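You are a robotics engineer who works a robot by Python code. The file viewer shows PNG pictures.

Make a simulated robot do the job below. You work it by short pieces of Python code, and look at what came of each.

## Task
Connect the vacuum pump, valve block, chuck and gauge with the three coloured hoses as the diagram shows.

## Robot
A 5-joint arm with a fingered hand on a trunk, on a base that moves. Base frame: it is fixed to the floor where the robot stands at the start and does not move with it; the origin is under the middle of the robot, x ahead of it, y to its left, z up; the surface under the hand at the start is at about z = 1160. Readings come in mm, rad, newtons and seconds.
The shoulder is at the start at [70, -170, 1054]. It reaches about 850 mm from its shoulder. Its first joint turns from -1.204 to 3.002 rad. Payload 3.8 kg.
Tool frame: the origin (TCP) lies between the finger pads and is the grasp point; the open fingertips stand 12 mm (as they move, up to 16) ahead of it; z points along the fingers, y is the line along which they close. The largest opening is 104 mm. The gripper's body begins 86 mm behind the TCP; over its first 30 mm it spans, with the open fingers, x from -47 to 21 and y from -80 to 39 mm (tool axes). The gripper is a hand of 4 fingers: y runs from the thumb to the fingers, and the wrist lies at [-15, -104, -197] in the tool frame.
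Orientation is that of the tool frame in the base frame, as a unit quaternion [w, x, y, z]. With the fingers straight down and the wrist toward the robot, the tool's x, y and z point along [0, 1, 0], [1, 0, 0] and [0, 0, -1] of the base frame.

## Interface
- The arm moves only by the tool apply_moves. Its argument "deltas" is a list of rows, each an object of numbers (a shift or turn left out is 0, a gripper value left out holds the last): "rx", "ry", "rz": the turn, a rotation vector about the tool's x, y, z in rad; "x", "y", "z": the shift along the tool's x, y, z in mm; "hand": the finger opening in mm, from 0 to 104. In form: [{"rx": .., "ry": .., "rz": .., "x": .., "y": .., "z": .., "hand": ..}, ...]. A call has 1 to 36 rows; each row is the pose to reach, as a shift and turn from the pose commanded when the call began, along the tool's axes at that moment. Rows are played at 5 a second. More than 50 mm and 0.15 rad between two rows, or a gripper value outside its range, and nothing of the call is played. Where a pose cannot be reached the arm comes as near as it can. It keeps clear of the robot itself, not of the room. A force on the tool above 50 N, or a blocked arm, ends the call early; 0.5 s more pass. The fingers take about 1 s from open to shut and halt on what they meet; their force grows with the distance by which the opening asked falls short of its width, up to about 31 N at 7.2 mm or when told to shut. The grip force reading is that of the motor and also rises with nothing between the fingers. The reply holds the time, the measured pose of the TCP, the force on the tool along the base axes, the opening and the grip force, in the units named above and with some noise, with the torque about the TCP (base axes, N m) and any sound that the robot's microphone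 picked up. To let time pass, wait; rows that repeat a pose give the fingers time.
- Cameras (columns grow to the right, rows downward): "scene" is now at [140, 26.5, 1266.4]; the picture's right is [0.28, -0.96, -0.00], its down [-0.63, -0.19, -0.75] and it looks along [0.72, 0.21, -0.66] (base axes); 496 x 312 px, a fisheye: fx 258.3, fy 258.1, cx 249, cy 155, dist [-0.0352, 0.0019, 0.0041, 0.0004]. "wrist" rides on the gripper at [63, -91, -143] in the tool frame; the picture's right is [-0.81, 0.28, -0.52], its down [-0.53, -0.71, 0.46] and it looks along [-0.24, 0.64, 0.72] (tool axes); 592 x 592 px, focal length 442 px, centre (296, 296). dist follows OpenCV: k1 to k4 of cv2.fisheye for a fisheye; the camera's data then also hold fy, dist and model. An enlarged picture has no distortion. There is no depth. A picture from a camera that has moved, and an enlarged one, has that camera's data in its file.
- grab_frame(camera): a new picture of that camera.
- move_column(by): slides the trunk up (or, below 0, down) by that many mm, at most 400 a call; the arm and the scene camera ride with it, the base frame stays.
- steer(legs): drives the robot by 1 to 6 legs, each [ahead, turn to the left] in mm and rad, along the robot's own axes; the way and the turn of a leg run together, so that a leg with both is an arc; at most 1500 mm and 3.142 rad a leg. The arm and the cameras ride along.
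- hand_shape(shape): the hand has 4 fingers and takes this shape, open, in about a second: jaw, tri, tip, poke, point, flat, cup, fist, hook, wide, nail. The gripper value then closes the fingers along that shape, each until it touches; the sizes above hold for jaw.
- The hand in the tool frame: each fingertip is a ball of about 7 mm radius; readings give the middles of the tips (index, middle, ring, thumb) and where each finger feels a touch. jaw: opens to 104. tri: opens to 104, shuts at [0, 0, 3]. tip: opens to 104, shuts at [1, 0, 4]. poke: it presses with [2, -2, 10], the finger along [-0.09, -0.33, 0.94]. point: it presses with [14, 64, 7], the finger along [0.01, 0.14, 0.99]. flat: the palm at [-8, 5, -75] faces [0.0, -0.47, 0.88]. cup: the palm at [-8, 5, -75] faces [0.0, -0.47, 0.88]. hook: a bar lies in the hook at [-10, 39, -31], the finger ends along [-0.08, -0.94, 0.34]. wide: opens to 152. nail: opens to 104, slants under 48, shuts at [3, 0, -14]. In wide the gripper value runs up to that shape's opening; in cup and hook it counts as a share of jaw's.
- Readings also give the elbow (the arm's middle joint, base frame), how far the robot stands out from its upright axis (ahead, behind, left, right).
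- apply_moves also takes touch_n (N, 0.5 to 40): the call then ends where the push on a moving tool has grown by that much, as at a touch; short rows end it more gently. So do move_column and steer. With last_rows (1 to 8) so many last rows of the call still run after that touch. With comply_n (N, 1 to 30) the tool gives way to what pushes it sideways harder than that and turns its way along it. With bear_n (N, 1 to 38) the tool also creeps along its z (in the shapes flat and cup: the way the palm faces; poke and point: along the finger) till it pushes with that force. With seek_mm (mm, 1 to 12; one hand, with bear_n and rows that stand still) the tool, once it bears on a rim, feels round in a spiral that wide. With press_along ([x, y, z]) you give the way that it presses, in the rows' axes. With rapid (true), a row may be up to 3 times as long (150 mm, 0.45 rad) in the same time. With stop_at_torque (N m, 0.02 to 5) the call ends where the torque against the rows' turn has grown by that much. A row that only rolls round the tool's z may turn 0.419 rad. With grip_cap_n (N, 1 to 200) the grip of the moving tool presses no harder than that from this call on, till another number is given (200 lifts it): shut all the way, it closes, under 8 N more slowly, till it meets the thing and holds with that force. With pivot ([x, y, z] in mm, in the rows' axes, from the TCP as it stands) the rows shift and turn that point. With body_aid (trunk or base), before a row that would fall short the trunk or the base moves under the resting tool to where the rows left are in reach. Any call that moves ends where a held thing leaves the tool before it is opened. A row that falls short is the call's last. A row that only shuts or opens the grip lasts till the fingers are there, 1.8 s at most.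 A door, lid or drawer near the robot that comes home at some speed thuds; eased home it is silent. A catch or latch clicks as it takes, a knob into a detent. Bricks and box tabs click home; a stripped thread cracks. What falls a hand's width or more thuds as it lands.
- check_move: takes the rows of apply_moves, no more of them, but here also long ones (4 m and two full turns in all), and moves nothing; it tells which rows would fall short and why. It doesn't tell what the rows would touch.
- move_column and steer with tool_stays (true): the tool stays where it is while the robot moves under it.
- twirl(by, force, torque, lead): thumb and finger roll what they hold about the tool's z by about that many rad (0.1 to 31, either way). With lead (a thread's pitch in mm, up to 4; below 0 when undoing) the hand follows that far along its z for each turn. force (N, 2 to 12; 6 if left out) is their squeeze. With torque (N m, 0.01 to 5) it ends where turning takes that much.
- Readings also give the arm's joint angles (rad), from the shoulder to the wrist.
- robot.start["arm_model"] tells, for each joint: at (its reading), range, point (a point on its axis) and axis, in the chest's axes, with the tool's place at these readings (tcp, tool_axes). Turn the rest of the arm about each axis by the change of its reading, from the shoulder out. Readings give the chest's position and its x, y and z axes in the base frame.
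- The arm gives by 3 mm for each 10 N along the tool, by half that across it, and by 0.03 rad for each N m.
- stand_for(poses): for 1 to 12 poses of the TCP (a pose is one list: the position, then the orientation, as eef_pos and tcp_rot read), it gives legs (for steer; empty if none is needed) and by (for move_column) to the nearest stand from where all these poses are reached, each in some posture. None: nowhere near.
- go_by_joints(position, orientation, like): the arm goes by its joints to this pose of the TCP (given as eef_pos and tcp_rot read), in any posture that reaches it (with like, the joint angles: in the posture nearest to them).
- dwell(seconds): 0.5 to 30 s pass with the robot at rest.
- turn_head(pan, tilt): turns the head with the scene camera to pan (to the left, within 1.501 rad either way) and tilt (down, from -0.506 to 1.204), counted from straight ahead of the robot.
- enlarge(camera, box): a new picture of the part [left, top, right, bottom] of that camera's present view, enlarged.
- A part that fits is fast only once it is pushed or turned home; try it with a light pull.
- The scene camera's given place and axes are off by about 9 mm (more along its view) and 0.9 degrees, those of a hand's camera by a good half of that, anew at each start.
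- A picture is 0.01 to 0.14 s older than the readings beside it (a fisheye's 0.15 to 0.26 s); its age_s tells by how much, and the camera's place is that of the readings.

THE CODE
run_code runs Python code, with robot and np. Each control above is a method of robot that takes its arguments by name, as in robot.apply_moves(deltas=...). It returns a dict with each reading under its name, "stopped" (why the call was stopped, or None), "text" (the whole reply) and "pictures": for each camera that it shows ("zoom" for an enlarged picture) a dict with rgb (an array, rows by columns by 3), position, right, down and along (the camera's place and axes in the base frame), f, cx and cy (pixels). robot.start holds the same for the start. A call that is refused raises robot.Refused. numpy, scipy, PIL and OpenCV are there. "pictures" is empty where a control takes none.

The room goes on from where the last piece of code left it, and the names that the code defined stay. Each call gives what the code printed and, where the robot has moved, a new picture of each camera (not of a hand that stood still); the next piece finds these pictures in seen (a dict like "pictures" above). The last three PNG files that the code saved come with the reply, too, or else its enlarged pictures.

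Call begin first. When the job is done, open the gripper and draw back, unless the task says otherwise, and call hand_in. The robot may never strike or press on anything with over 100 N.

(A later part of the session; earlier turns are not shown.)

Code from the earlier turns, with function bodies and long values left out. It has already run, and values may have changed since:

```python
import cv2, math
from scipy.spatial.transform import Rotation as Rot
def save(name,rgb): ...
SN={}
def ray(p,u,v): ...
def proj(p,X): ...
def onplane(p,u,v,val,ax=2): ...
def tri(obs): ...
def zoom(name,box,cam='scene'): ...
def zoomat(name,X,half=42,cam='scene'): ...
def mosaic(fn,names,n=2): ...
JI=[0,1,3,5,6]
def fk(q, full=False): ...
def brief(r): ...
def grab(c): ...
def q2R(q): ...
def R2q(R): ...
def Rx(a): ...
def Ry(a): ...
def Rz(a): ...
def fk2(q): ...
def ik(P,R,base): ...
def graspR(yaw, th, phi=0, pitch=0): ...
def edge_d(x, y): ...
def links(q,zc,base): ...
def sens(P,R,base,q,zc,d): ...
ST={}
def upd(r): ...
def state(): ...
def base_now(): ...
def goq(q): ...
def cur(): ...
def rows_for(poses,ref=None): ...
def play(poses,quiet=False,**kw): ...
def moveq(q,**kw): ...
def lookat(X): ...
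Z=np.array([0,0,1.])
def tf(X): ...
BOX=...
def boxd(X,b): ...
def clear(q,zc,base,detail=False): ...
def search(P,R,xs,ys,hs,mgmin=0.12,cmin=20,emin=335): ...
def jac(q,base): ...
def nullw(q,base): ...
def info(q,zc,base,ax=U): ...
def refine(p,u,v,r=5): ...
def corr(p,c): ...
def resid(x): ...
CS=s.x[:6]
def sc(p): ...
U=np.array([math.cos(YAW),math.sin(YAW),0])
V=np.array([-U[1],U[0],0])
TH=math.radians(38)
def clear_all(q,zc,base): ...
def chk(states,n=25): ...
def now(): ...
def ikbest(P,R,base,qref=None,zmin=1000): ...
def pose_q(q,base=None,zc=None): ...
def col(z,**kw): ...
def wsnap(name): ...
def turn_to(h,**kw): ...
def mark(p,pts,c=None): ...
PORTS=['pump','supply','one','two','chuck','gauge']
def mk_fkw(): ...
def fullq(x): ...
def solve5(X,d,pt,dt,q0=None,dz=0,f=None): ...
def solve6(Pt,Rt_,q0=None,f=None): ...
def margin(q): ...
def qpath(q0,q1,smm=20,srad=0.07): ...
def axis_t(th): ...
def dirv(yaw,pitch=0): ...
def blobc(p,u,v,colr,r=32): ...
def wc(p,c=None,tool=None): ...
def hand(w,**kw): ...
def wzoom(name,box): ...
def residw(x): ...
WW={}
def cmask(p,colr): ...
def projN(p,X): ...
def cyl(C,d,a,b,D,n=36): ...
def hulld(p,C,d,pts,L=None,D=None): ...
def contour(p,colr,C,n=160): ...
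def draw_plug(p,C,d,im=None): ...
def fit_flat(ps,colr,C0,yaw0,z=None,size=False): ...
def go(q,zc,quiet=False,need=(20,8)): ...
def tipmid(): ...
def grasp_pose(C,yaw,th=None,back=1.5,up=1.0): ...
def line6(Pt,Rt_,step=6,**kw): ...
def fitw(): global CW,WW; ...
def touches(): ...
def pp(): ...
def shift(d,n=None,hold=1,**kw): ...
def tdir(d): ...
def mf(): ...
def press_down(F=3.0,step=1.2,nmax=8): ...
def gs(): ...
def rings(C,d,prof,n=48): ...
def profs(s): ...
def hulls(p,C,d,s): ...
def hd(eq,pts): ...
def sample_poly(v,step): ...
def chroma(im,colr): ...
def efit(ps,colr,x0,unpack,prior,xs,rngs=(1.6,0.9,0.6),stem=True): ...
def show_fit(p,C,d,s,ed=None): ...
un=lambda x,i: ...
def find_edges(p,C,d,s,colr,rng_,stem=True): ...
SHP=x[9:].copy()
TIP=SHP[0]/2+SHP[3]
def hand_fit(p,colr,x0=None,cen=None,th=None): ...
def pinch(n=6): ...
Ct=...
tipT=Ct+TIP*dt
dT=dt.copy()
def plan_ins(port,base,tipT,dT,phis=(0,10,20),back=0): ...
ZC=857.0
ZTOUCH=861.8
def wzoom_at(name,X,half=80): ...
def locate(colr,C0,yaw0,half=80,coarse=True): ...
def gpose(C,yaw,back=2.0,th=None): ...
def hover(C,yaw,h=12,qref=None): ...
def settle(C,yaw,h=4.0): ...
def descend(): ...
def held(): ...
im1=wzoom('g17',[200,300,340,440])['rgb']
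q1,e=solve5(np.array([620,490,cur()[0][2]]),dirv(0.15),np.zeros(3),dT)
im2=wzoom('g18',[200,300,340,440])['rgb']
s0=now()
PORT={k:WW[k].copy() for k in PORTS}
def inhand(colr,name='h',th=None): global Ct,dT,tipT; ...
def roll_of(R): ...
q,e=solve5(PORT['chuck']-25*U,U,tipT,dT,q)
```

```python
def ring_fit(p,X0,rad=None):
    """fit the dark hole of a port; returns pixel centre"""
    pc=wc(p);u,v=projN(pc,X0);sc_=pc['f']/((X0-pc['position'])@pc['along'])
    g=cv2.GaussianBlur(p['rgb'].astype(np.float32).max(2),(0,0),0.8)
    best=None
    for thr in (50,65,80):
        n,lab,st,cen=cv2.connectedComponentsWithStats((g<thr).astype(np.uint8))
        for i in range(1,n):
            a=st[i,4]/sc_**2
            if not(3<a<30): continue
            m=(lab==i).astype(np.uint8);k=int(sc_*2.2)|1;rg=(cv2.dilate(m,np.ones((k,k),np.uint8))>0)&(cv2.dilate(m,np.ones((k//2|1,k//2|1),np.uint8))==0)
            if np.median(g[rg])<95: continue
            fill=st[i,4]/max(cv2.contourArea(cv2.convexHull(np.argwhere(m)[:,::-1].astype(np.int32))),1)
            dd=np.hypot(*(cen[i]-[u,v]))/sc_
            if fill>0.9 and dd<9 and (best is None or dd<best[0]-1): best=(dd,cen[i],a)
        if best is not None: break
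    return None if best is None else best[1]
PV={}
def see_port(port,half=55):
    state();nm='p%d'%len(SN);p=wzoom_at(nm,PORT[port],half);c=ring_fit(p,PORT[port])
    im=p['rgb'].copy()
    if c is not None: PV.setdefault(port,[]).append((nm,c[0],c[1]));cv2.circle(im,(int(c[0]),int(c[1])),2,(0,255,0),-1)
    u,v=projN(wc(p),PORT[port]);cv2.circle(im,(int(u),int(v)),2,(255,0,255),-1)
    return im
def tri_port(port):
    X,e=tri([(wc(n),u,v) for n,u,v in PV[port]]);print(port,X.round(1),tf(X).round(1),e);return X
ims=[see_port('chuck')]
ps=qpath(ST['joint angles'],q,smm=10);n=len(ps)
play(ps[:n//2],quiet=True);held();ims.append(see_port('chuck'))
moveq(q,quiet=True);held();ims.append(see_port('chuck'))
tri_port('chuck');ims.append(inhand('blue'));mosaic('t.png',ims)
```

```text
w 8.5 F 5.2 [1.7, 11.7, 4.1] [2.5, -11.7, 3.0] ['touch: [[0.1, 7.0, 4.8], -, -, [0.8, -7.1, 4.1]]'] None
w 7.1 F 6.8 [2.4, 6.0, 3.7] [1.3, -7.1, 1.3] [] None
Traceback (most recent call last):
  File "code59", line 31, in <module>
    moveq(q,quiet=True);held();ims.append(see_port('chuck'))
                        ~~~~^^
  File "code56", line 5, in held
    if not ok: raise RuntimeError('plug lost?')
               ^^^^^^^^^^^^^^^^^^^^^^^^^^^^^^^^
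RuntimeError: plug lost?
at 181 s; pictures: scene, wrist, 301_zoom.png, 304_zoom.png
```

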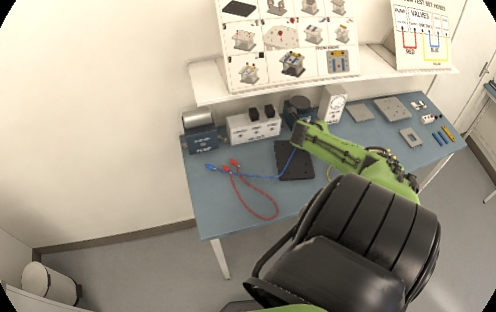

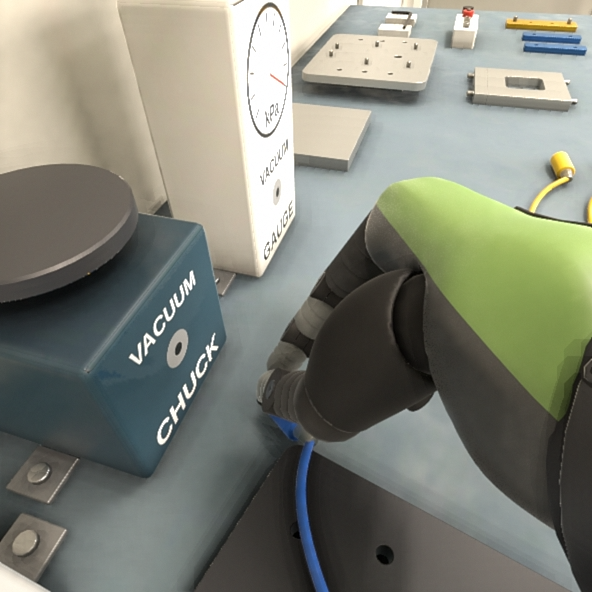

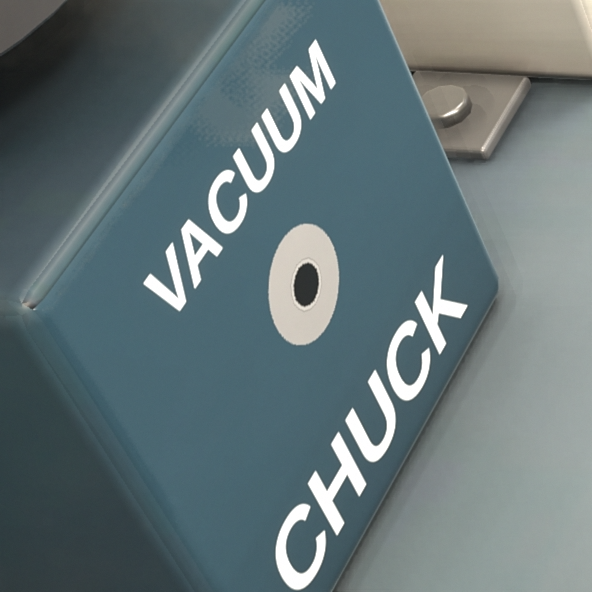

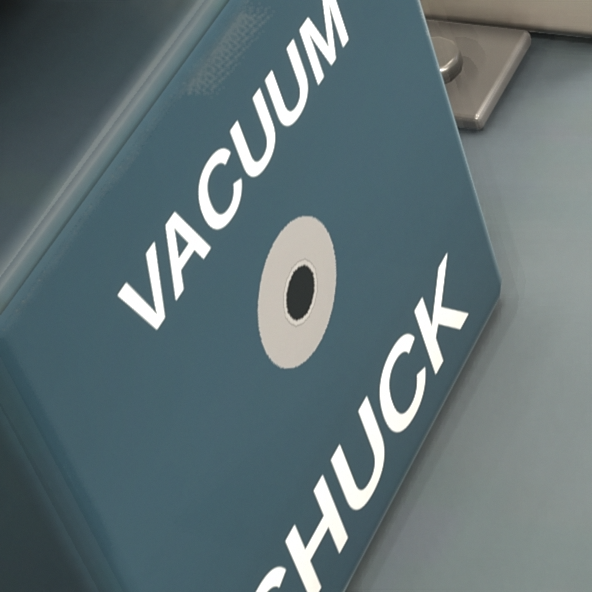

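```python
print(ST['text'])
state();print(ST['fingertips'],ST['grip_force'])
hand(30,grip_cap_n=6)
see_port('chuck');tri_port('chuck')
P,R=cur();q,e=solve5(P-35*U-10*V+[0,0,30],R@dT,np.zeros(3),dT,dz=20);print(q,e,margin(q))
go(q,ST['chest position'][2]+20)
wsnap('k12')
ims=[]
r=upd(robot.hand_shape(shape='nail'));print(r['fingertips'],r['gripper_width'])
for w in (48,36,24,14):
    hand(w);state();print(w,ST['fingertips'],ST['gripper_width'])
    if w in(24,14): ims.append(wzoom('n',[180,250,420,490])['rgb'])
mosaic('t.png',ims)
```

```text
time_s: 181.5
eef_pos: [628.0, 137.0, 898.6]
tcp_rot: [0.037, 0.954, -0.03, 0.297]
ft_force: [0.4, -0.4, 0.6]
moment: [0.01, 0.02, -0.02]
gripper_width: 7.1
grip_force: 6.8
shape: tip
fingertips: [[2.4, 6.0, 3.7], [-7.5, -2.0, -58.9], [-25.2, -4.4, -65.6], [1.3, -7.1, 1.3]]
joint angles: [-0.175, 0.908, 0.0, 1.175, 0.0, -1.021, 2.489]
elbow: [257.4, 246.7, 1172.6]
joints allow a turn about the tool's z of: [0.0, 0.0]
trunk travel left (down, up): [-836.0, 104.0]
robot x, y, heading: [-3.0, 605.6, 0.487]
stands out: [384.0, 272.0, 309.0, 732.0]
chest position: [-0.2, 605.4, 1384.4]
chest axes: [[0.8851, 0.4653, 0.0002], [-0.4653, 0.8851, 0.0002], [0.0, -0.0003, 1.0]]
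head pan, tilt: [-0.89, 0.906]
[[3.1, 4.8, 4.2], [-9.4, -3.4, -49.4], [-24.7, -7.0, -59.1], [0.4, -3.7, 2.2]] 12.2
chuck [679.1 127.  893.3] [662.9 194.8 893.3] [1.3, 0.5, 1.1]
[-0.359  0.975  0.     1.341  0.    -1.105  2.626] 1.183037235922408e-05 0.37589613709748404
[(50, 'shelf', 1, np.float64(0.45)), (26, 'table', 0, np.float64(0.0))]
{'stopped': None, 'time_s': 186.1, 'eef_pos': [592.4, 131.9, 927.8], 'tcp_rot': [0.062, 0.953, -0.024, 0.297], 'ft_force': [0.1, 0.4, -0.6], 'moment': [0.01, 0.01, -0.01], 'gripper_width': 27.7, 'grip_force': 0.0, 'joint angles': [-0.367, 0.979, 0.0, 1.351, 0.0, -1.112, 2.634], 'robot x, y, heading': [-3.0, 605.6, 0.487], 'chest position': [-2.6, 604.2, 1401.4]}
  >> joints allow a turn about the tool's z of: [0.0, 0.0]
[[0.3, 56.6, 2.7], [-7.8, -4.1, -47.4], [-25.1, -7.0, -54.9], [-0.4, -58.7, 2.2]] 97.3
48 [[0.9, 31.9, -14.2], [-9.0, -3.6, -46.3], [-24.8, -6.8, -56.0], [1.5, -31.9, -14.2]] 48.0
36 [[2.3, 26.4, -14.4], [-9.0, -3.6, -46.3], [-24.8, -6.8, -56.0], [1.1, -25.6, -14.4]] 37.0
24 [[1.8, 20.3, -14.3], [-9.0, -3.6, -46.3], [-24.8, -6.8, -56.0], [2.2, -19.3, -15.1]] 25.0
14 [[3.5, 14.5, -13.1], [-9.0, -3.6, -46.3], [-24.4, -6.6, -55.2], [1.9, -15.0, -15.4]] 15.3
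at 195 s; pictures: scene, wrist, t.png
```

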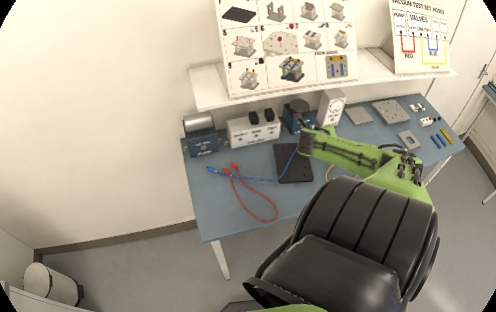

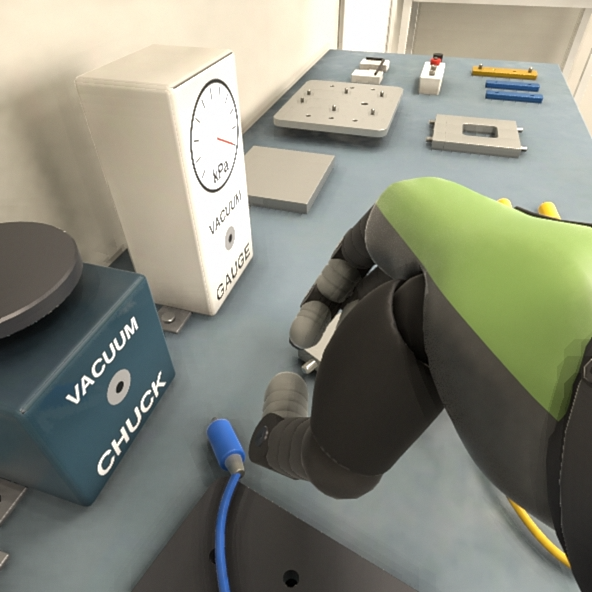

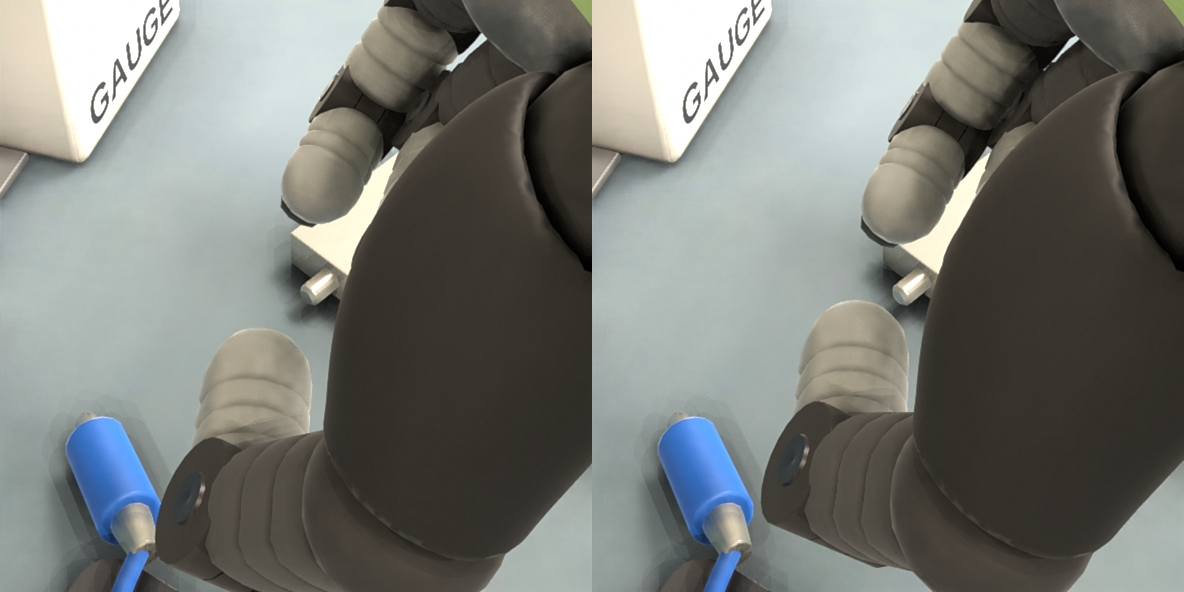

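```python
pc=wc('k12');A=onplane(pc,216,420,ZC);B=onplane(pc,237,472,ZC);print(A,B)
C,yaw,im=locate('blue',(A+B)/2,math.atan2(*(A-B)[[1,0]]));print(tf(C))
def topview(ps,u0,u1,v0,v1,z=853,s=2.0):
    """table frame top view: up = +u, left = +v"""
    uu,vv=np.meshgrid(np.arange(u1,u0,-1/s),np.arange(v1,v0,-1/s),indexing='ij')
    X=uu[...,None]*U+vv[...,None]*V+[0,0,z];out=[]
    for p in ps:
        D=X-p['position'];c=np.stack([D@p['right'],D@p['down'],D@p['along']],-1)
        if p.get('model')=='fisheye':
            r=np.hypot(c[...,0],c[...,1]);t=np.arctan2(r,c[...,2]);k=p['dist'];td=t*(1+k[0]*t**2+k[1]*t**4+k[2]*t**6+k[3]*t**8)
            mx=p['cx']+p['f']*td*c[...,0]/r;my=p['cy']+p['fy']*td*c[...,1]/r
        else: zz=np.maximum(c[...,2],1);mx=p['cx']+p['f']*c[...,0]/zz;my=p['cy']+p['f']*c[...,1]/zz
        im=cv2.remap(p['rgb'],mx.astype(np.float32),my.astype(np.float32),cv2.INTER_CUBIC)
        for u in range(int(math.ceil(u0/50))*50,u1,50):
            y=int((u1-u)*s);cv2.line(im,(0,y),(8,y),(255,0,255));cv2.putText(im,str(u),(10,y+4),0,0.4,(255,0,255))
            for v in range(int(math.ceil(v0/50))*50,v1,50): cv2.drawMarker(im,(int((v1-v)*s),y),(255,0,255),cv2.MARKER_CROSS,5)
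        for v in range(int(math.ceil(v0/50))*50,v1,50): cv2.putText(im,str(v),(int((v1-v)*s)-12,12),0,0.4,(255,0,255))
        out.append(im)
    return out
lookat([600,330,860]);p=zoomat('z2',[570,350,860],80)
CS[3:6]
mosaic('t.png',topview([sc('z2')],350,700,100,680,z=862,s=1.6)+topview([wc('k12')],450,700,50,350,z=857,s=2.0),1)
```

```text
[637.062 116.238 857.   ] [616.339 143.499 857.   ]
plug [626.6 130.2 857. ] yaw -0.870 rel tips [ 29.   28.1 -85.6] edges [94, 1]
[610.297 192.747 857.   ]
at 196 s; pictures: scene, wrist, t.png
```

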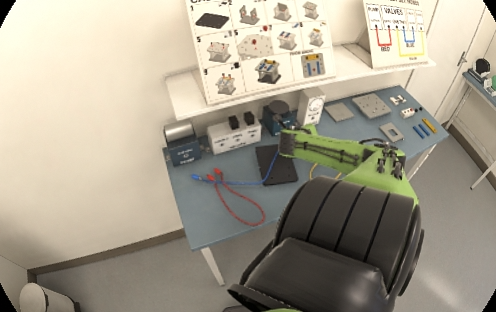

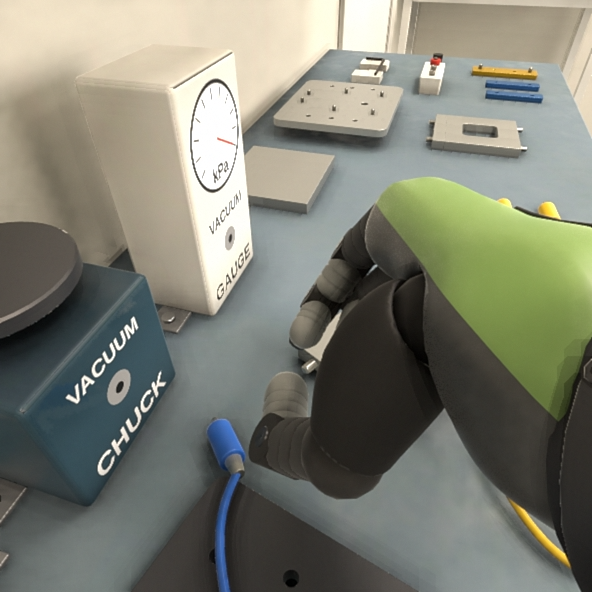

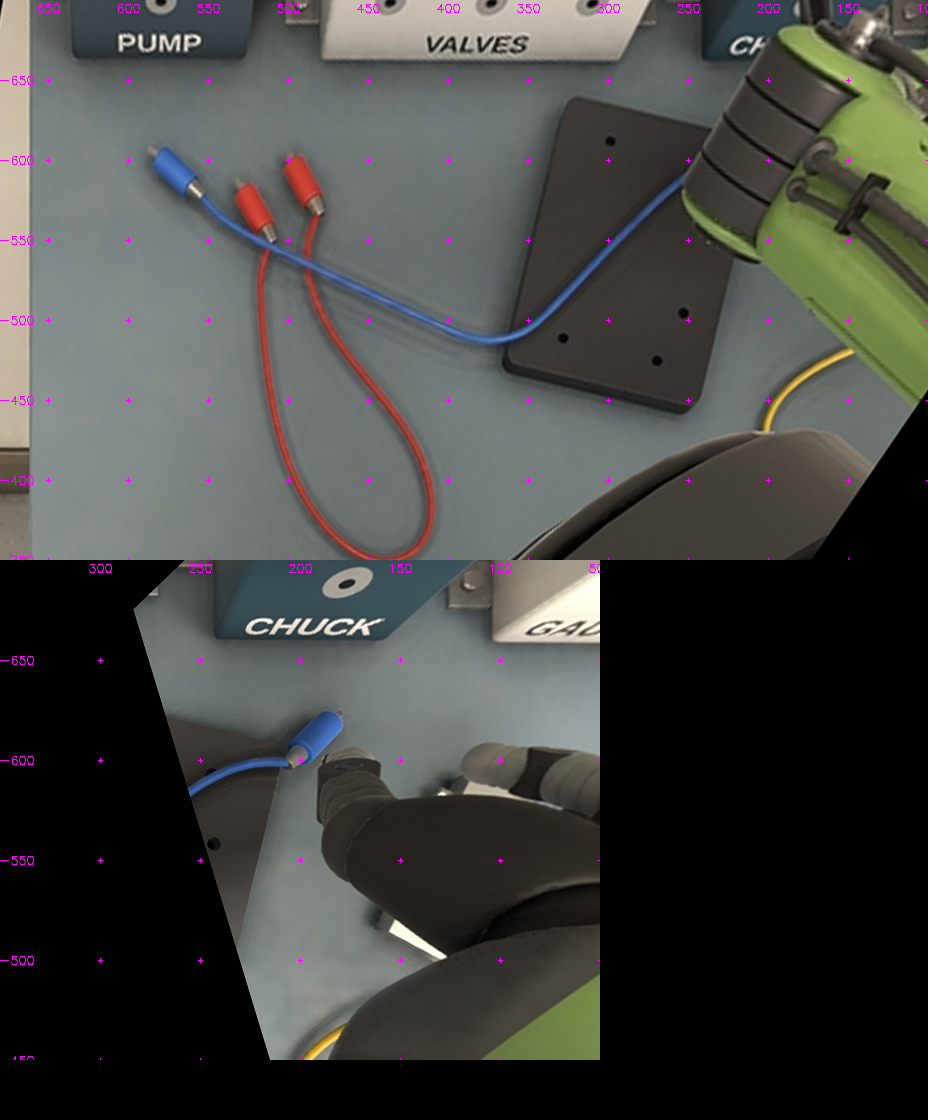

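```python
v1=SN['loc']
P,R=cur();q,e=solve5(np.array([575,215,935.]),dirv(-0.35),np.zeros(3),axis_t(TH),dz=0);print(q,e,margin(q),clear_all(q,now()[1],now()[2]))
go(q,ST['chest position'][2],quiet=True);state();v2=wzoom_at('v2',C,70)
def free_fit(ps,colr,C0,yaw0,pitch0=0):
    pcs=[wc(p) for p in ps]
    un=lambda x,i:(np.array(x[:3]),dirv(x[3],x[4]),SHP)
    x,ed,s=efit(pcs,colr,np.r_[C0,yaw0,pitch0],un,lambda x:(x[2:3]-C0[2])/5,[1,1,1,.05,.05],rngs=(3,2.2,1.6,1,0.6))
    print('free fit',x[:3].round(1),np.degrees(x[3:]).round(1))
    return x,[show_fit(p,*un(x,i),ed[i]) for i,p in enumerate(pcs)]
x,ims=free_fit([v1,v2],'blue',C+[0,2,2],yaw,-0.15);mosaic('t.png',ims)
```

```text
[-0.249  0.846  0.     1.555  0.    -1.484  2.796] 1.1428070590944351e-05 0.20581783128865094 (40, 59, 'shelf', 'table')
free fit [627.4 129.4 857.9] [-53.2 -19.1]
at 198 s; pictures: scene, wrist, t.png
```

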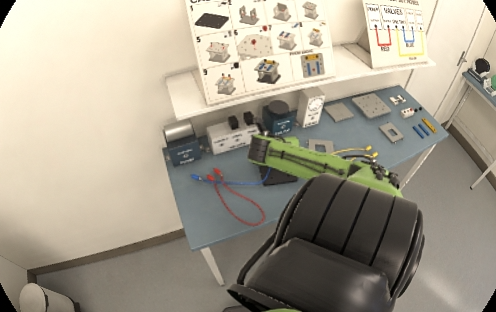

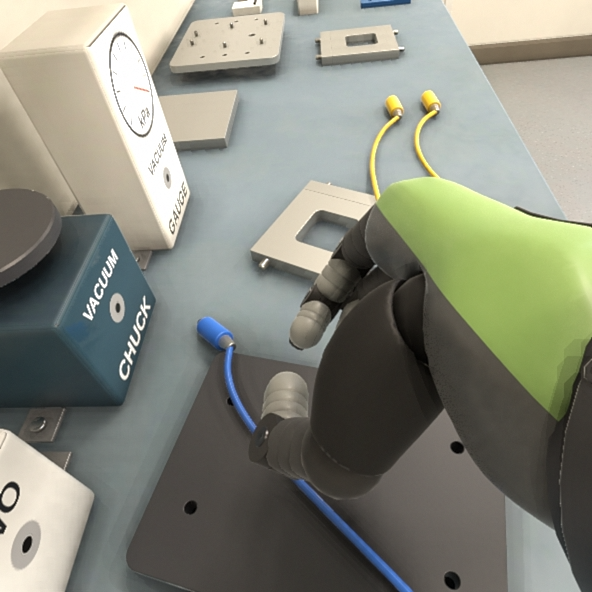

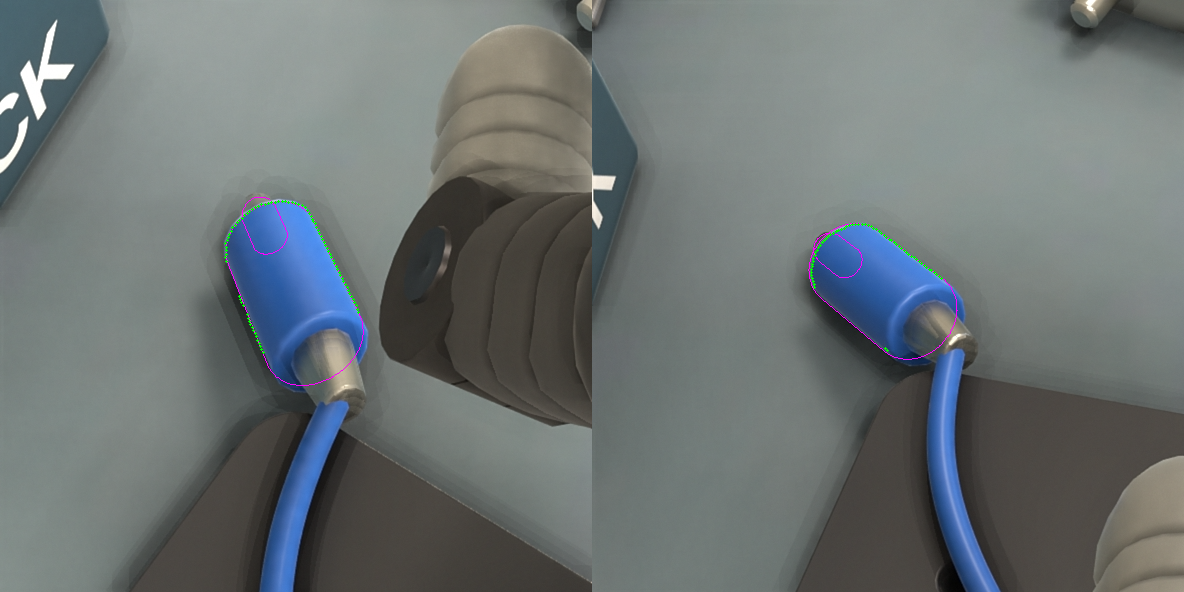

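```python
print('knob',tri([(wc('k9'),41,271),(wc('k10'),235,154)]),'disc',tri([(wc('k9'),213,137),(wc('k10'),361,78),(wc('k6'),200,112)]),'valve top',tri([(wc('k9'),214,229),(wc('k10'),360,149)]))
del BOX['dev']
BOX.update({'pump':([661,780],[528,637],[850,1012]),'valve':([661,780],[293,481],[850,932]),'knobs':([675,780],[310,405],[850,972]),'chuck':([660,780],[151,243],[850,962]),'gauge':([660,780],[17,101],[850,1005])})
BOX['table']=([345,780],[-720,675],[810,850])
Cb=np.array([626.8,130.5,860.]);yb=-0.92
for thw in (22,30):
    R=graspR(yb,math.radians(thw));P=Cb-R@np.array([0,0,3.3])
    o=search(P,R,range(-40,161,40),range(560,1001,40),np.arange(-0.9,0.61,0.15),mgmin=0.1,cmin=18,emin=335)
    o.sort(key=lambda x:math.hypot(x['b'][0],x['b'][1]-605));print(thw,len(o))
    for x in o[:8]: print('  ',x)
```

```text
knob (array([750.844, 323.116, 972.711]), [0.2, 0.2]) disc (array([726.022, 124.933, 956.576]), [0.8, 1.3, 0.9]) valve top (array([685.047, 231.543, 939.786]), [0.5, 0.5])
22 33
   {'b': (0, 600, 0.45), 'q': array([ 0.55,  0.86,  0.  ,  0.83,  0.  , -1.82,  2.44]), 'zc': 1235, 'mg': np.float64(0.18), 'c': 20}
   {'b': (0, 600, 0.6), 'q': array([ 0.61,  0.88,  0.  ,  0.24,  0.  , -1.36,  2.51]), 'zc': 1330, 'mg': np.float64(0.2), 'c': 20}
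   {'b': (0, 640, 0.45), 'q': array([ 0.6 ,  0.92,  0.  ,  0.74,  0.  , -1.76,  2.36]), 'zc': 1212, 'mg': np.float64(0.24), 'c': 20}
   {'b': (0, 640, 0.6), 'q': array([ 0.65,  0.96,  0.  ,  0.18,  0.  , -1.34,  2.42]), 'zc': 1292, 'mg': np.float64(0.15), 'c': 20}
   {'b': (-40, 600, 0.6), 'q': array([ 0.66,  0.98,  0.  ,  0.48,  0.  , -1.65,  2.4 ]), 'zc': 1224, 'mg': np.float64(0.36), 'c': 20}
   {'b': (40, 600, 0.45), 'q': array([ 0.44,  0.75,  0.  ,  0.63,  0.  , -1.55,  2.57]), 'zc': 1354, 'mg': np.float64(0.43), 'c': 20}
   {'b': (0, 560, 0.6), 'q': array([ 0.56,  0.8 ,  0.  ,  0.32,  0.  , -1.42,  2.59]), 'zc': 1355, 'mg': np.float64(0.29), 'c': 20}
   {'b': (40, 640, 0.45), 'q': array([ 0.5 ,  0.81,  0.  ,  0.5 ,  0.  , -1.46,  2.5 ]), 'zc': 1338, 'mg': np.float64(0.46), 'c': 20}
30 53
   {'b': (0, 600, 0.45), 'q': array([ 0.43,  0.89,  0.  ,  1.05,  0.  , -1.9 ,  2.55]), 'zc': 1206, 'mg': np.float64(0.11), 'c': 30}
   {'b': (0, 600, 0.6), 'q': array([ 0.43,  0.84,  0.  ,  0.43,  0.  , -1.39,  2.69]), 'zc': 1344, 'mg': np.float64(0.31), 'c': 30}
   {'b': (0, 640, 0.45), 'q': array([ 0.46,  0.92,  0.  ,  0.88,  0.  , -1.75,  2.52]), 'zc': 1220, 'mg': np.float64(0.25), 'c': 30}
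   {'b': (0, 640, 0.6), 'q': array([ 0.49,  0.91,  0.  ,  0.32,  0.  , -1.31,  2.62]), 'zc': 1321, 'mg': np.float64(0.28), 'c': 30}
   {'b': (-40, 600, 0.6), 'q': array([ 0.51,  0.93,  0.  ,  0.59,  0.  , -1.6 ,  2.58]), 'zc': 1253, 'mg': np.float64(0.41), 'c': 30}
   {'b': (40, 600, 0.45), 'q': array([ 0.29,  0.78,  0.  ,  0.91,  0.  , -1.67,  2.71]), 'zc': 1326, 'mg': np.float64(0.3), 'c': 30}
   {'b': (40, 600, 0.6), 'q': array([ 0.36,  0.77,  0.  ,  0.34,  0.  , -1.25,  2.78]), 'zc': 1403, 'mg': np.float64(0.23), 'c': 27}
   {'b': (0, 560, 0.6), 'q': array([ 0.38,  0.79,  0.  ,  0.58,  0.  , -1.5 ,  2.76]), 'zc': 1355, 'mg': np.float64(0.24), 'c': 30}
at 198 s; pictures: none, as the robot has not moved
```

```python
upd(robot.hand_shape(shape='tip'));hand(24);state();print(ST['fingertips'])
THW=math.radians(24)
def gpose(C,yaw,back=2.0,th=None):
    R=graspR(yaw,THW if th is None else th);P=np.array(C)-back*dirv(yaw)-R@np.array([0.2,0,3.3]);P[2]=ZTOUCH;return P,R
for h in (0.45,0.487,0.52,0.55):
    bb=np.r_[base_now()[:2],h];Pg,Rg=gpose(Cb,yb)
    print(h,[(q[JI].round(2),round(z),round(m,2),clear_all(q,z,bb)) for q,z,m in ik(Pg,Rg,bb)])
```

```text
[[0.6, 19.6, 4.3], [-9.0, -3.6, -46.3], [-25.1, -7.0, -55.4], [-0.2, -20.1, 3.0]]
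0.45 [(array([ 0.52,  0.87,  0.88, -1.84,  2.46]), 1226, np.float64(0.17), (24, -2, 'chuck', 'table'))]
0.487 [(array([ 0.51,  0.84,  0.7 , -1.67,  2.51]), 1278, np.float64(0.33), (24, -2, 'chuck', 'table'))]
0.52 [(array([ 0.52,  0.84,  0.56, -1.56,  2.54]), 1303, np.float64(0.44), (24, -2, 'chuck', 'table'))]
0.55 [(array([ 0.54,  0.85,  0.45, -1.48,  2.55]), 1318, np.float64(0.41), (24, -2, 'chuck', 'table'))]
at 202 s; pictures: scene, wrist
```

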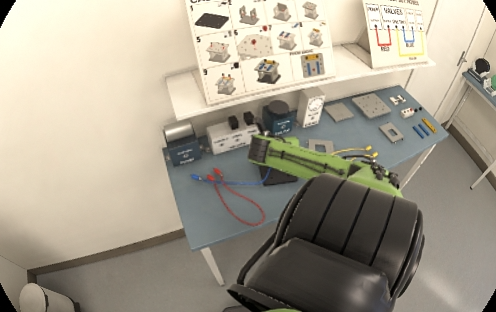

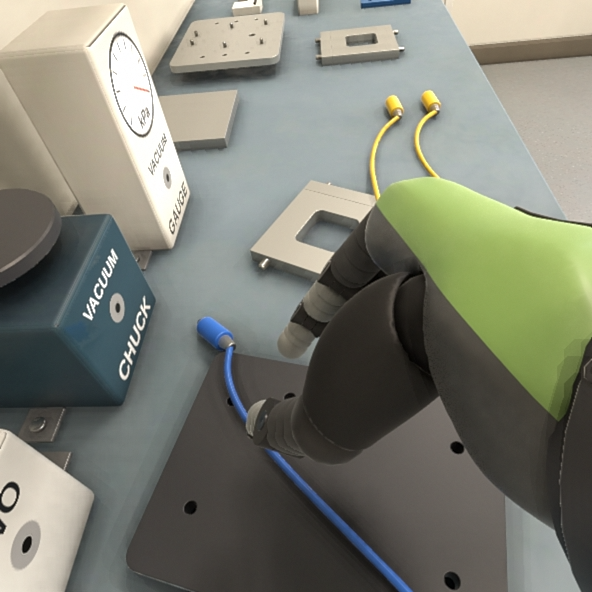

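```python
def go(q,zc,quiet=True,need=(18,8),smm=20,hold=False):
    s0=now();b=s0[2];best=None
    for n in (1,2,3,4,6,8):
        opts=[]
        for t in (0,0.25,0.5,0.75,1):
            path=[s0]
            for i in range(n):
                qi=s0[0]+(q-s0[0])*(i+1)/n;zi=s0[1]+(zc-s0[1])*(i+t)/n
                path+=[(path[-1][0],zi,b),(qi,zi,b)]
            path.append((q,zc,b));w=chk(path,max(4,12//n))
            opts.append((min(w[0][0]-need[0],w[1][0]-need[1],25)+(0.5 if t in(0,1) else 0)+0.0001*path[1][1],path,w))
        o=max(opts,key=lambda o:o[0])
        if best is None or o[0]>best[0]+2: best=o
        if best[0]>8: break
    sc_,path,w=best
    if w[0][0]<need[0] or w[1][0]<need[1] or margin(q)<0.03: print('NOT CLEAR',w,margin(q));raise RuntimeError('not clear')
    for a,c in zip(path[:-1],path[1:]):
        if abs(c[1]-a[1])>1e-6 and abs(c[1]-ST['chest position'][2])>2.5: r=col(c[1],**({'touch_n':20} if hold else {}))
        elif np.abs(c[0]-a[0]).max()>1e-6: r=play(qpath(ST['joint angles'],c[0],smm=smm,srad=0.07*smm/20),quiet=True)
        else: continue
        if r['stopped']: print('STOPPED',r['stopped']);raise RuntimeError('stopped')
        if hold: held()
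    if not quiet: print(w,len(path));brief(ST)
hover(Cb,yb,14)
v3=wzoom_at('v3',Cb,80)
x,ims=free_fit([v1,v2,v3],'blue',Cb,yb,-0.3);mosaic('t.png',ims[2:])
```

```text
hover q [ 0.51  0.84  0.7  -1.68  2.51] 1291 margin 0.33
NOT CLEAR [(17, 'shelf', 3, np.float64(1.0)), (14, 'table', 2, np.float64(1.0))] 0.3314781950306438
Traceback (most recent call last):
  File "code65", line 25, in <module>
    hover(Cb,yb,14)
    ~~~~~^^^^^^^^^^
  File "code54", line 19, in hover
    go(q,zc+25,quiet=True);r=col(zc,touch_n=4);state();print('hover err',(cur()[0]-Pg).round(1),np.degrees(Rot.from_matrix(cur()[1]@Rg.T).as_rotvec()).round(1),r['stopped'])
    ~~^^^^^^^^^^^^^^^^^^^^
  File "code65", line 17, in go
    if w[0][0]<need[0] or w[1][0]<need[1] or margin(q)<0.03: print('NOT CLEAR',w,margin(q));raise RuntimeError('not clear')
                                                                                            ^^^^^^^^^^^^^^^^^^^^^^^^^^^^^^^
RuntimeError: not clear
at 202 s; pictures: none, as the robot has not moved
```

```python
def hover(C,yaw,h=12,qref=None,pre=20):
    Pg,Rg=gpose(C,yaw);s=ikbest(Pg+[0,0,h],Rg,base_now(),qref)
    q,dz,e=solve6(Pg+[0,0,h],Rg,s[0]);zc=ST['chest position'][2]+dz;print('hover q',q[JI].round(2),round(zc),'margin',round(margin(q),2))
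    go(q,zc+pre,quiet=True);r=col(zc,touch_n=4);state();print('hover err',(cur()[0]-Pg).round(1),np.degrees(Rot.from_matrix(cur()[1]@Rg.T).as_rotvec()).round(1),r['stopped'])
hover(Cb,yb,14,pre=14)
v3=wzoom_at('v3',Cb,80)
x,ims=free_fit([v1,v2,v3],'blue',Cb,yb,-0.3);mosaic('t.png',ims[2:])
```

```text
hover q [ 0.51  0.84  0.7  -1.68  2.51] 1291 margin 0.33
hover err [-0.2 -0.  12.1] [ 0.1  0.4 -0.1] None
free fit [627.3 129.6 857.9] [-53.2 -21.1]
at 212 s; pictures: scene, wrist, t.png
```

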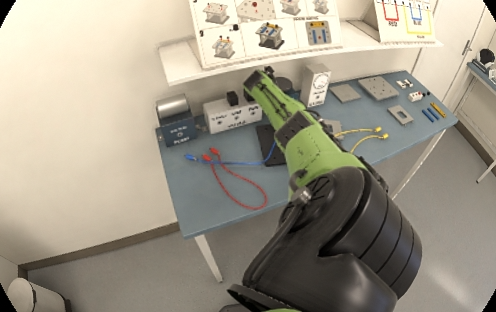

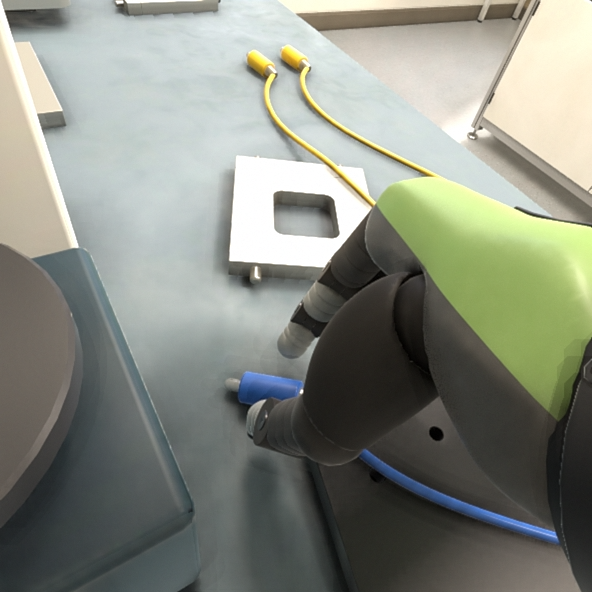

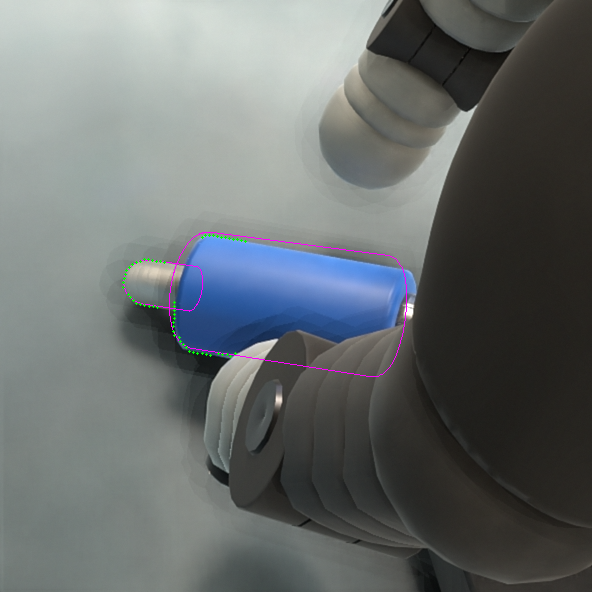

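```python
pcs=[wc(v3)];un=lambda x,i:(np.array([x[0],x[1],859.5]),dirv(x[2],x[3]),SHP)
x,ed,s=efit(pcs,'blue',[626.3,131,-0.92,-0.22],un,lambda x:np.zeros(0),[1,1,.05,.05],rngs=(2.2,1.6,1,0.6));print(x,np.degrees(x[2:]))
P,R=cur();Cb=un(x,0)[0];print('rel',Rz(x[2]).T@(Cb-P-R@tipmid()))
im0=show_fit(pcs[0],*un(x,0),ed[0])
upd(robot.move_column(by=-8,touch_n=3));state();print(ST['eef_pos'],ST['stopped'],touches())
descend()
mosaic('t.png',[im0,wzoom('v4',[190,300,350,460])['rgb']])
```

```text
[627.84  131.589  -0.916  -0.264] [-52.484 -15.147]
rel [  1.741   1.379 -11.137]
[624.6, 133.7, 866.8] None []
[624.8, 132.8, 863.1] [-0.37  1.15  3.98] ['touch: [[-5.0, 19.2, 10.3], -, -, [-5.4, -21.0, 11.1]]']
at 215 s; pictures: scene, wrist, t.png
```

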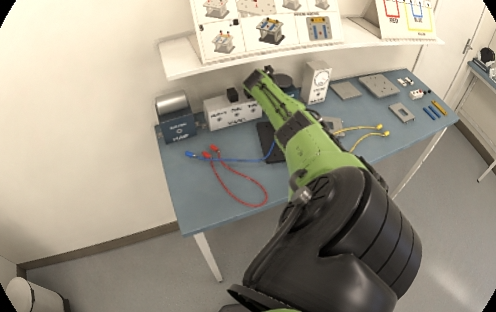

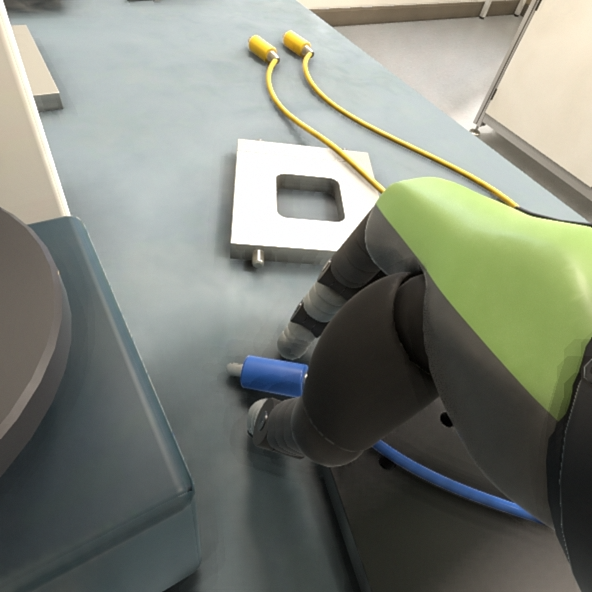

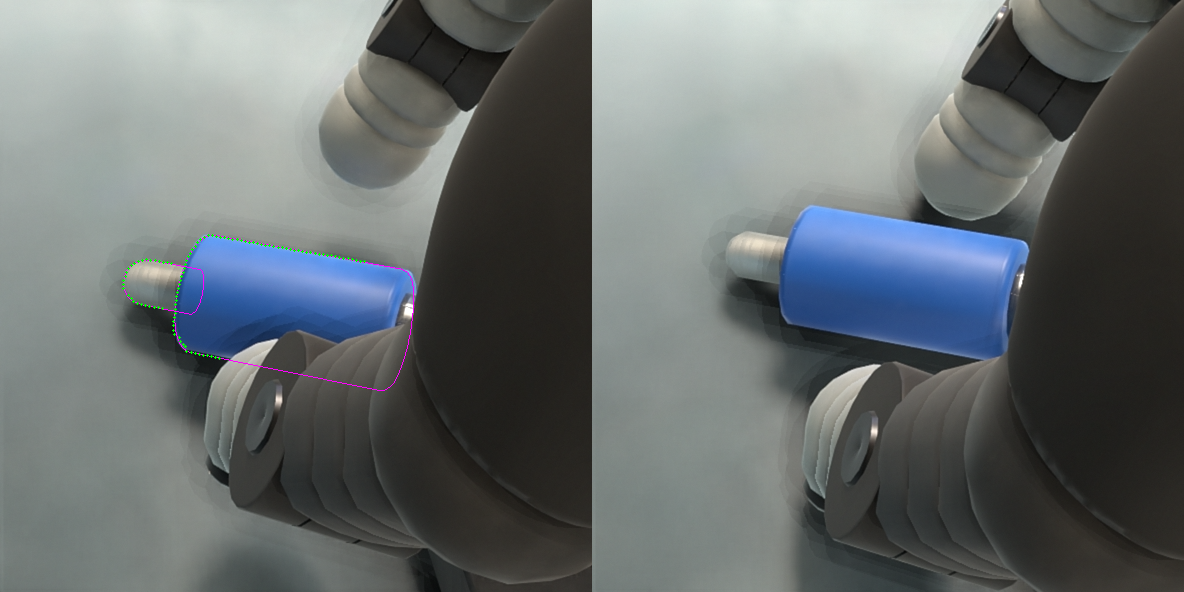

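```python
r=upd(robot.apply_moves(deltas=[{'hand':0}]*3,grip_cap_n=8));gs();state();gs()
upd(robot.move_column(by=10,touch_n=20));held()
im0=inhand('blue')
upd(robot.move_column(by=18,touch_n=20));held()
im1=inhand('blue');print(mf(),ST['eef_pos'],ST['chest position'])
mosaic('t.png',[im0,im1])
```

```text
w 8.7 F 7.7 [0.5, 8.9, 4.4] [0.7, -15.8, 2.0] ['touch: [[1.1, 5.0, 2.9], -, -, [-0.2, -11.7, 6.1]]'] None
w 8.4 F 7.7 [0.5, 8.9, 4.4] [0.7, -15.8, 2.0] ['touch: [[0.4, 5.1, 2.7], -, -, [0.4, -12.4, 5.3]]'] None
w 6.9 F 3.9 [1.4, 10.5, 4.0] [-0.5, -14.8, 2.8] ['touch: [[1.4, 5.5, 4.1], -, -, [1.0, -8.7, 2.7]]'] None
C [ 1.78 -1.67  4.14] ahead of pinch 1.0 yaw 4.9 pitch -0.5 sd [0.5 0.6] tip [19.14 -3.56 17.96]
w 9.1 F 3.3 [1.4, 10.5, 4.0] [1.5, -13.7, 2.7] ['touch: [[1.4, 4.5, 3.2], -, -, [1.7, -7.9, 1.2]]'] None
C [ 2.08 -1.37  3.14] ahead of pinch 1.0 yaw 5.4 pitch 0.5 sd [0.4 0.5] tip [19.67 -3.46 16.62]
[ 0.06 -0.28 -0.37] [622.8, 132.1, 890.0] [-0.9, 603.6, 1304.9]
at 222 s; pictures: scene, wrist, t.png
```

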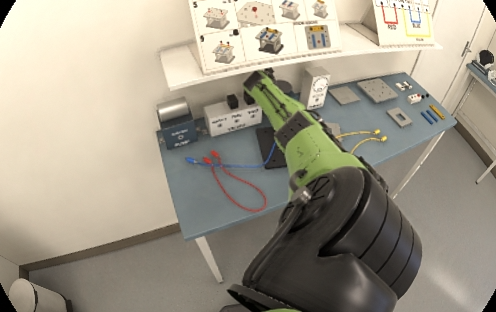

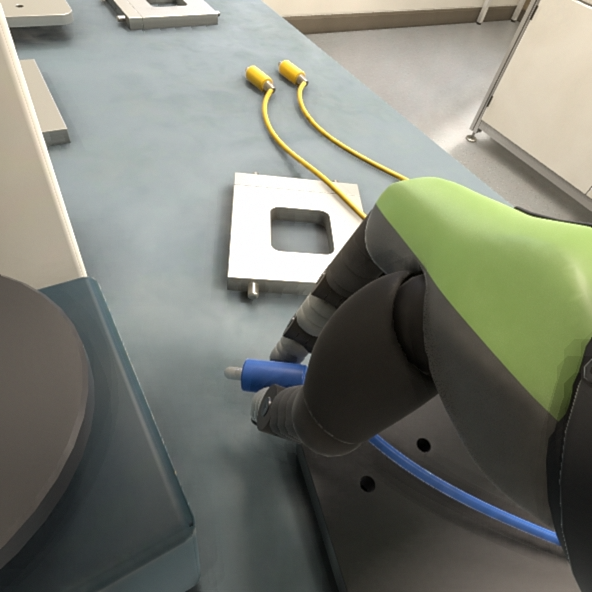

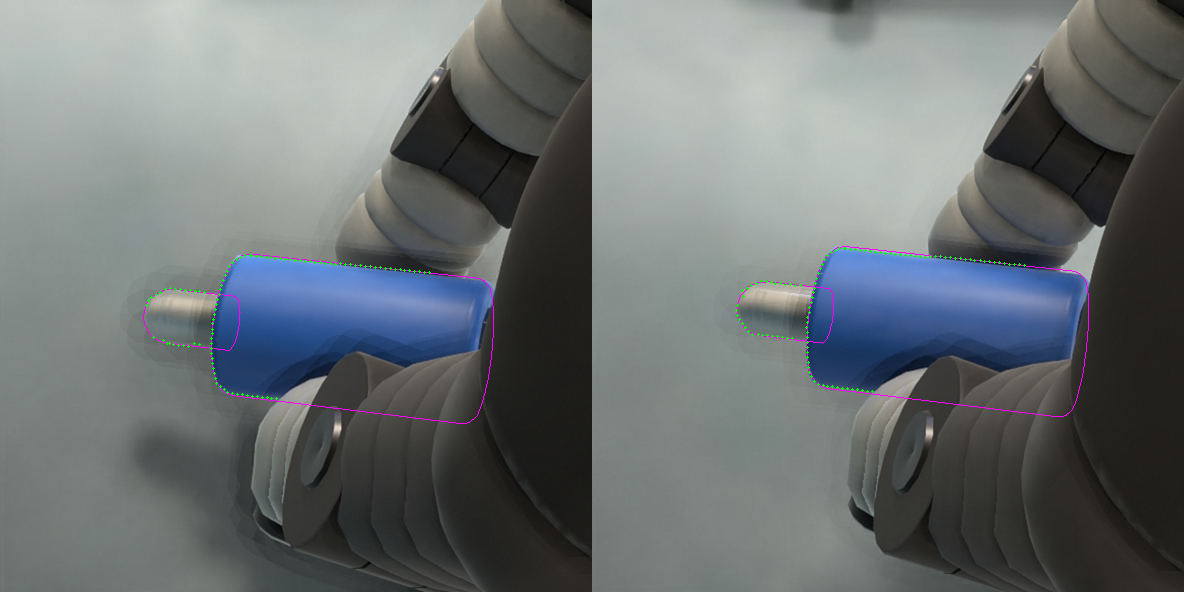

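```python
for i in range(3):
    upd(robot.dwell(seconds=4));gs();im=inhand('blue')
save('t.png',im)
```

```text
w 8.9 F 3.1 [1.4, 10.5, 4.0] [0.1, -14.5, 2.9] ['touch: [[1.6, 5.2, 2.9], -, -, [1.0, -9.3, 2.1]]'] None
C [ 2.03 -1.65  3.38] ahead of pinch 1.2 yaw 4.9 pitch 0.5 sd [0.3 0.5] tip [19.64 -3.56 16.87]
w 8.1 F 3.8 [1.4, 10.5, 4.0] [0.6, -15.1, 3.2] ['touch: [[1.2, 5.9, 2.9], -, -, [1.6, -9.5, 3.1]]'] None
C [ 2.27 -1.48  3.65] ahead of pinch 1.3 yaw 3.1 pitch 0.9 sd [0.3 0.5] tip [20.   -2.68 17.07]
w 9.0 F 3.6 [1.4, 10.5, 4.0] [0.9, -15.5, 3.4] ['touch: [[1.0, 4.3, 2.8], -, -, [0.6, -9.0, 1.9]]'] None
C [ 2.08 -1.61  3.56] ahead of pinch 1.5 yaw 4.2 pitch 1.2 sd [0.3 0.5] tip [19.87 -3.24 16.85]
at 239 s; pictures: scene, wrist, t.png
```

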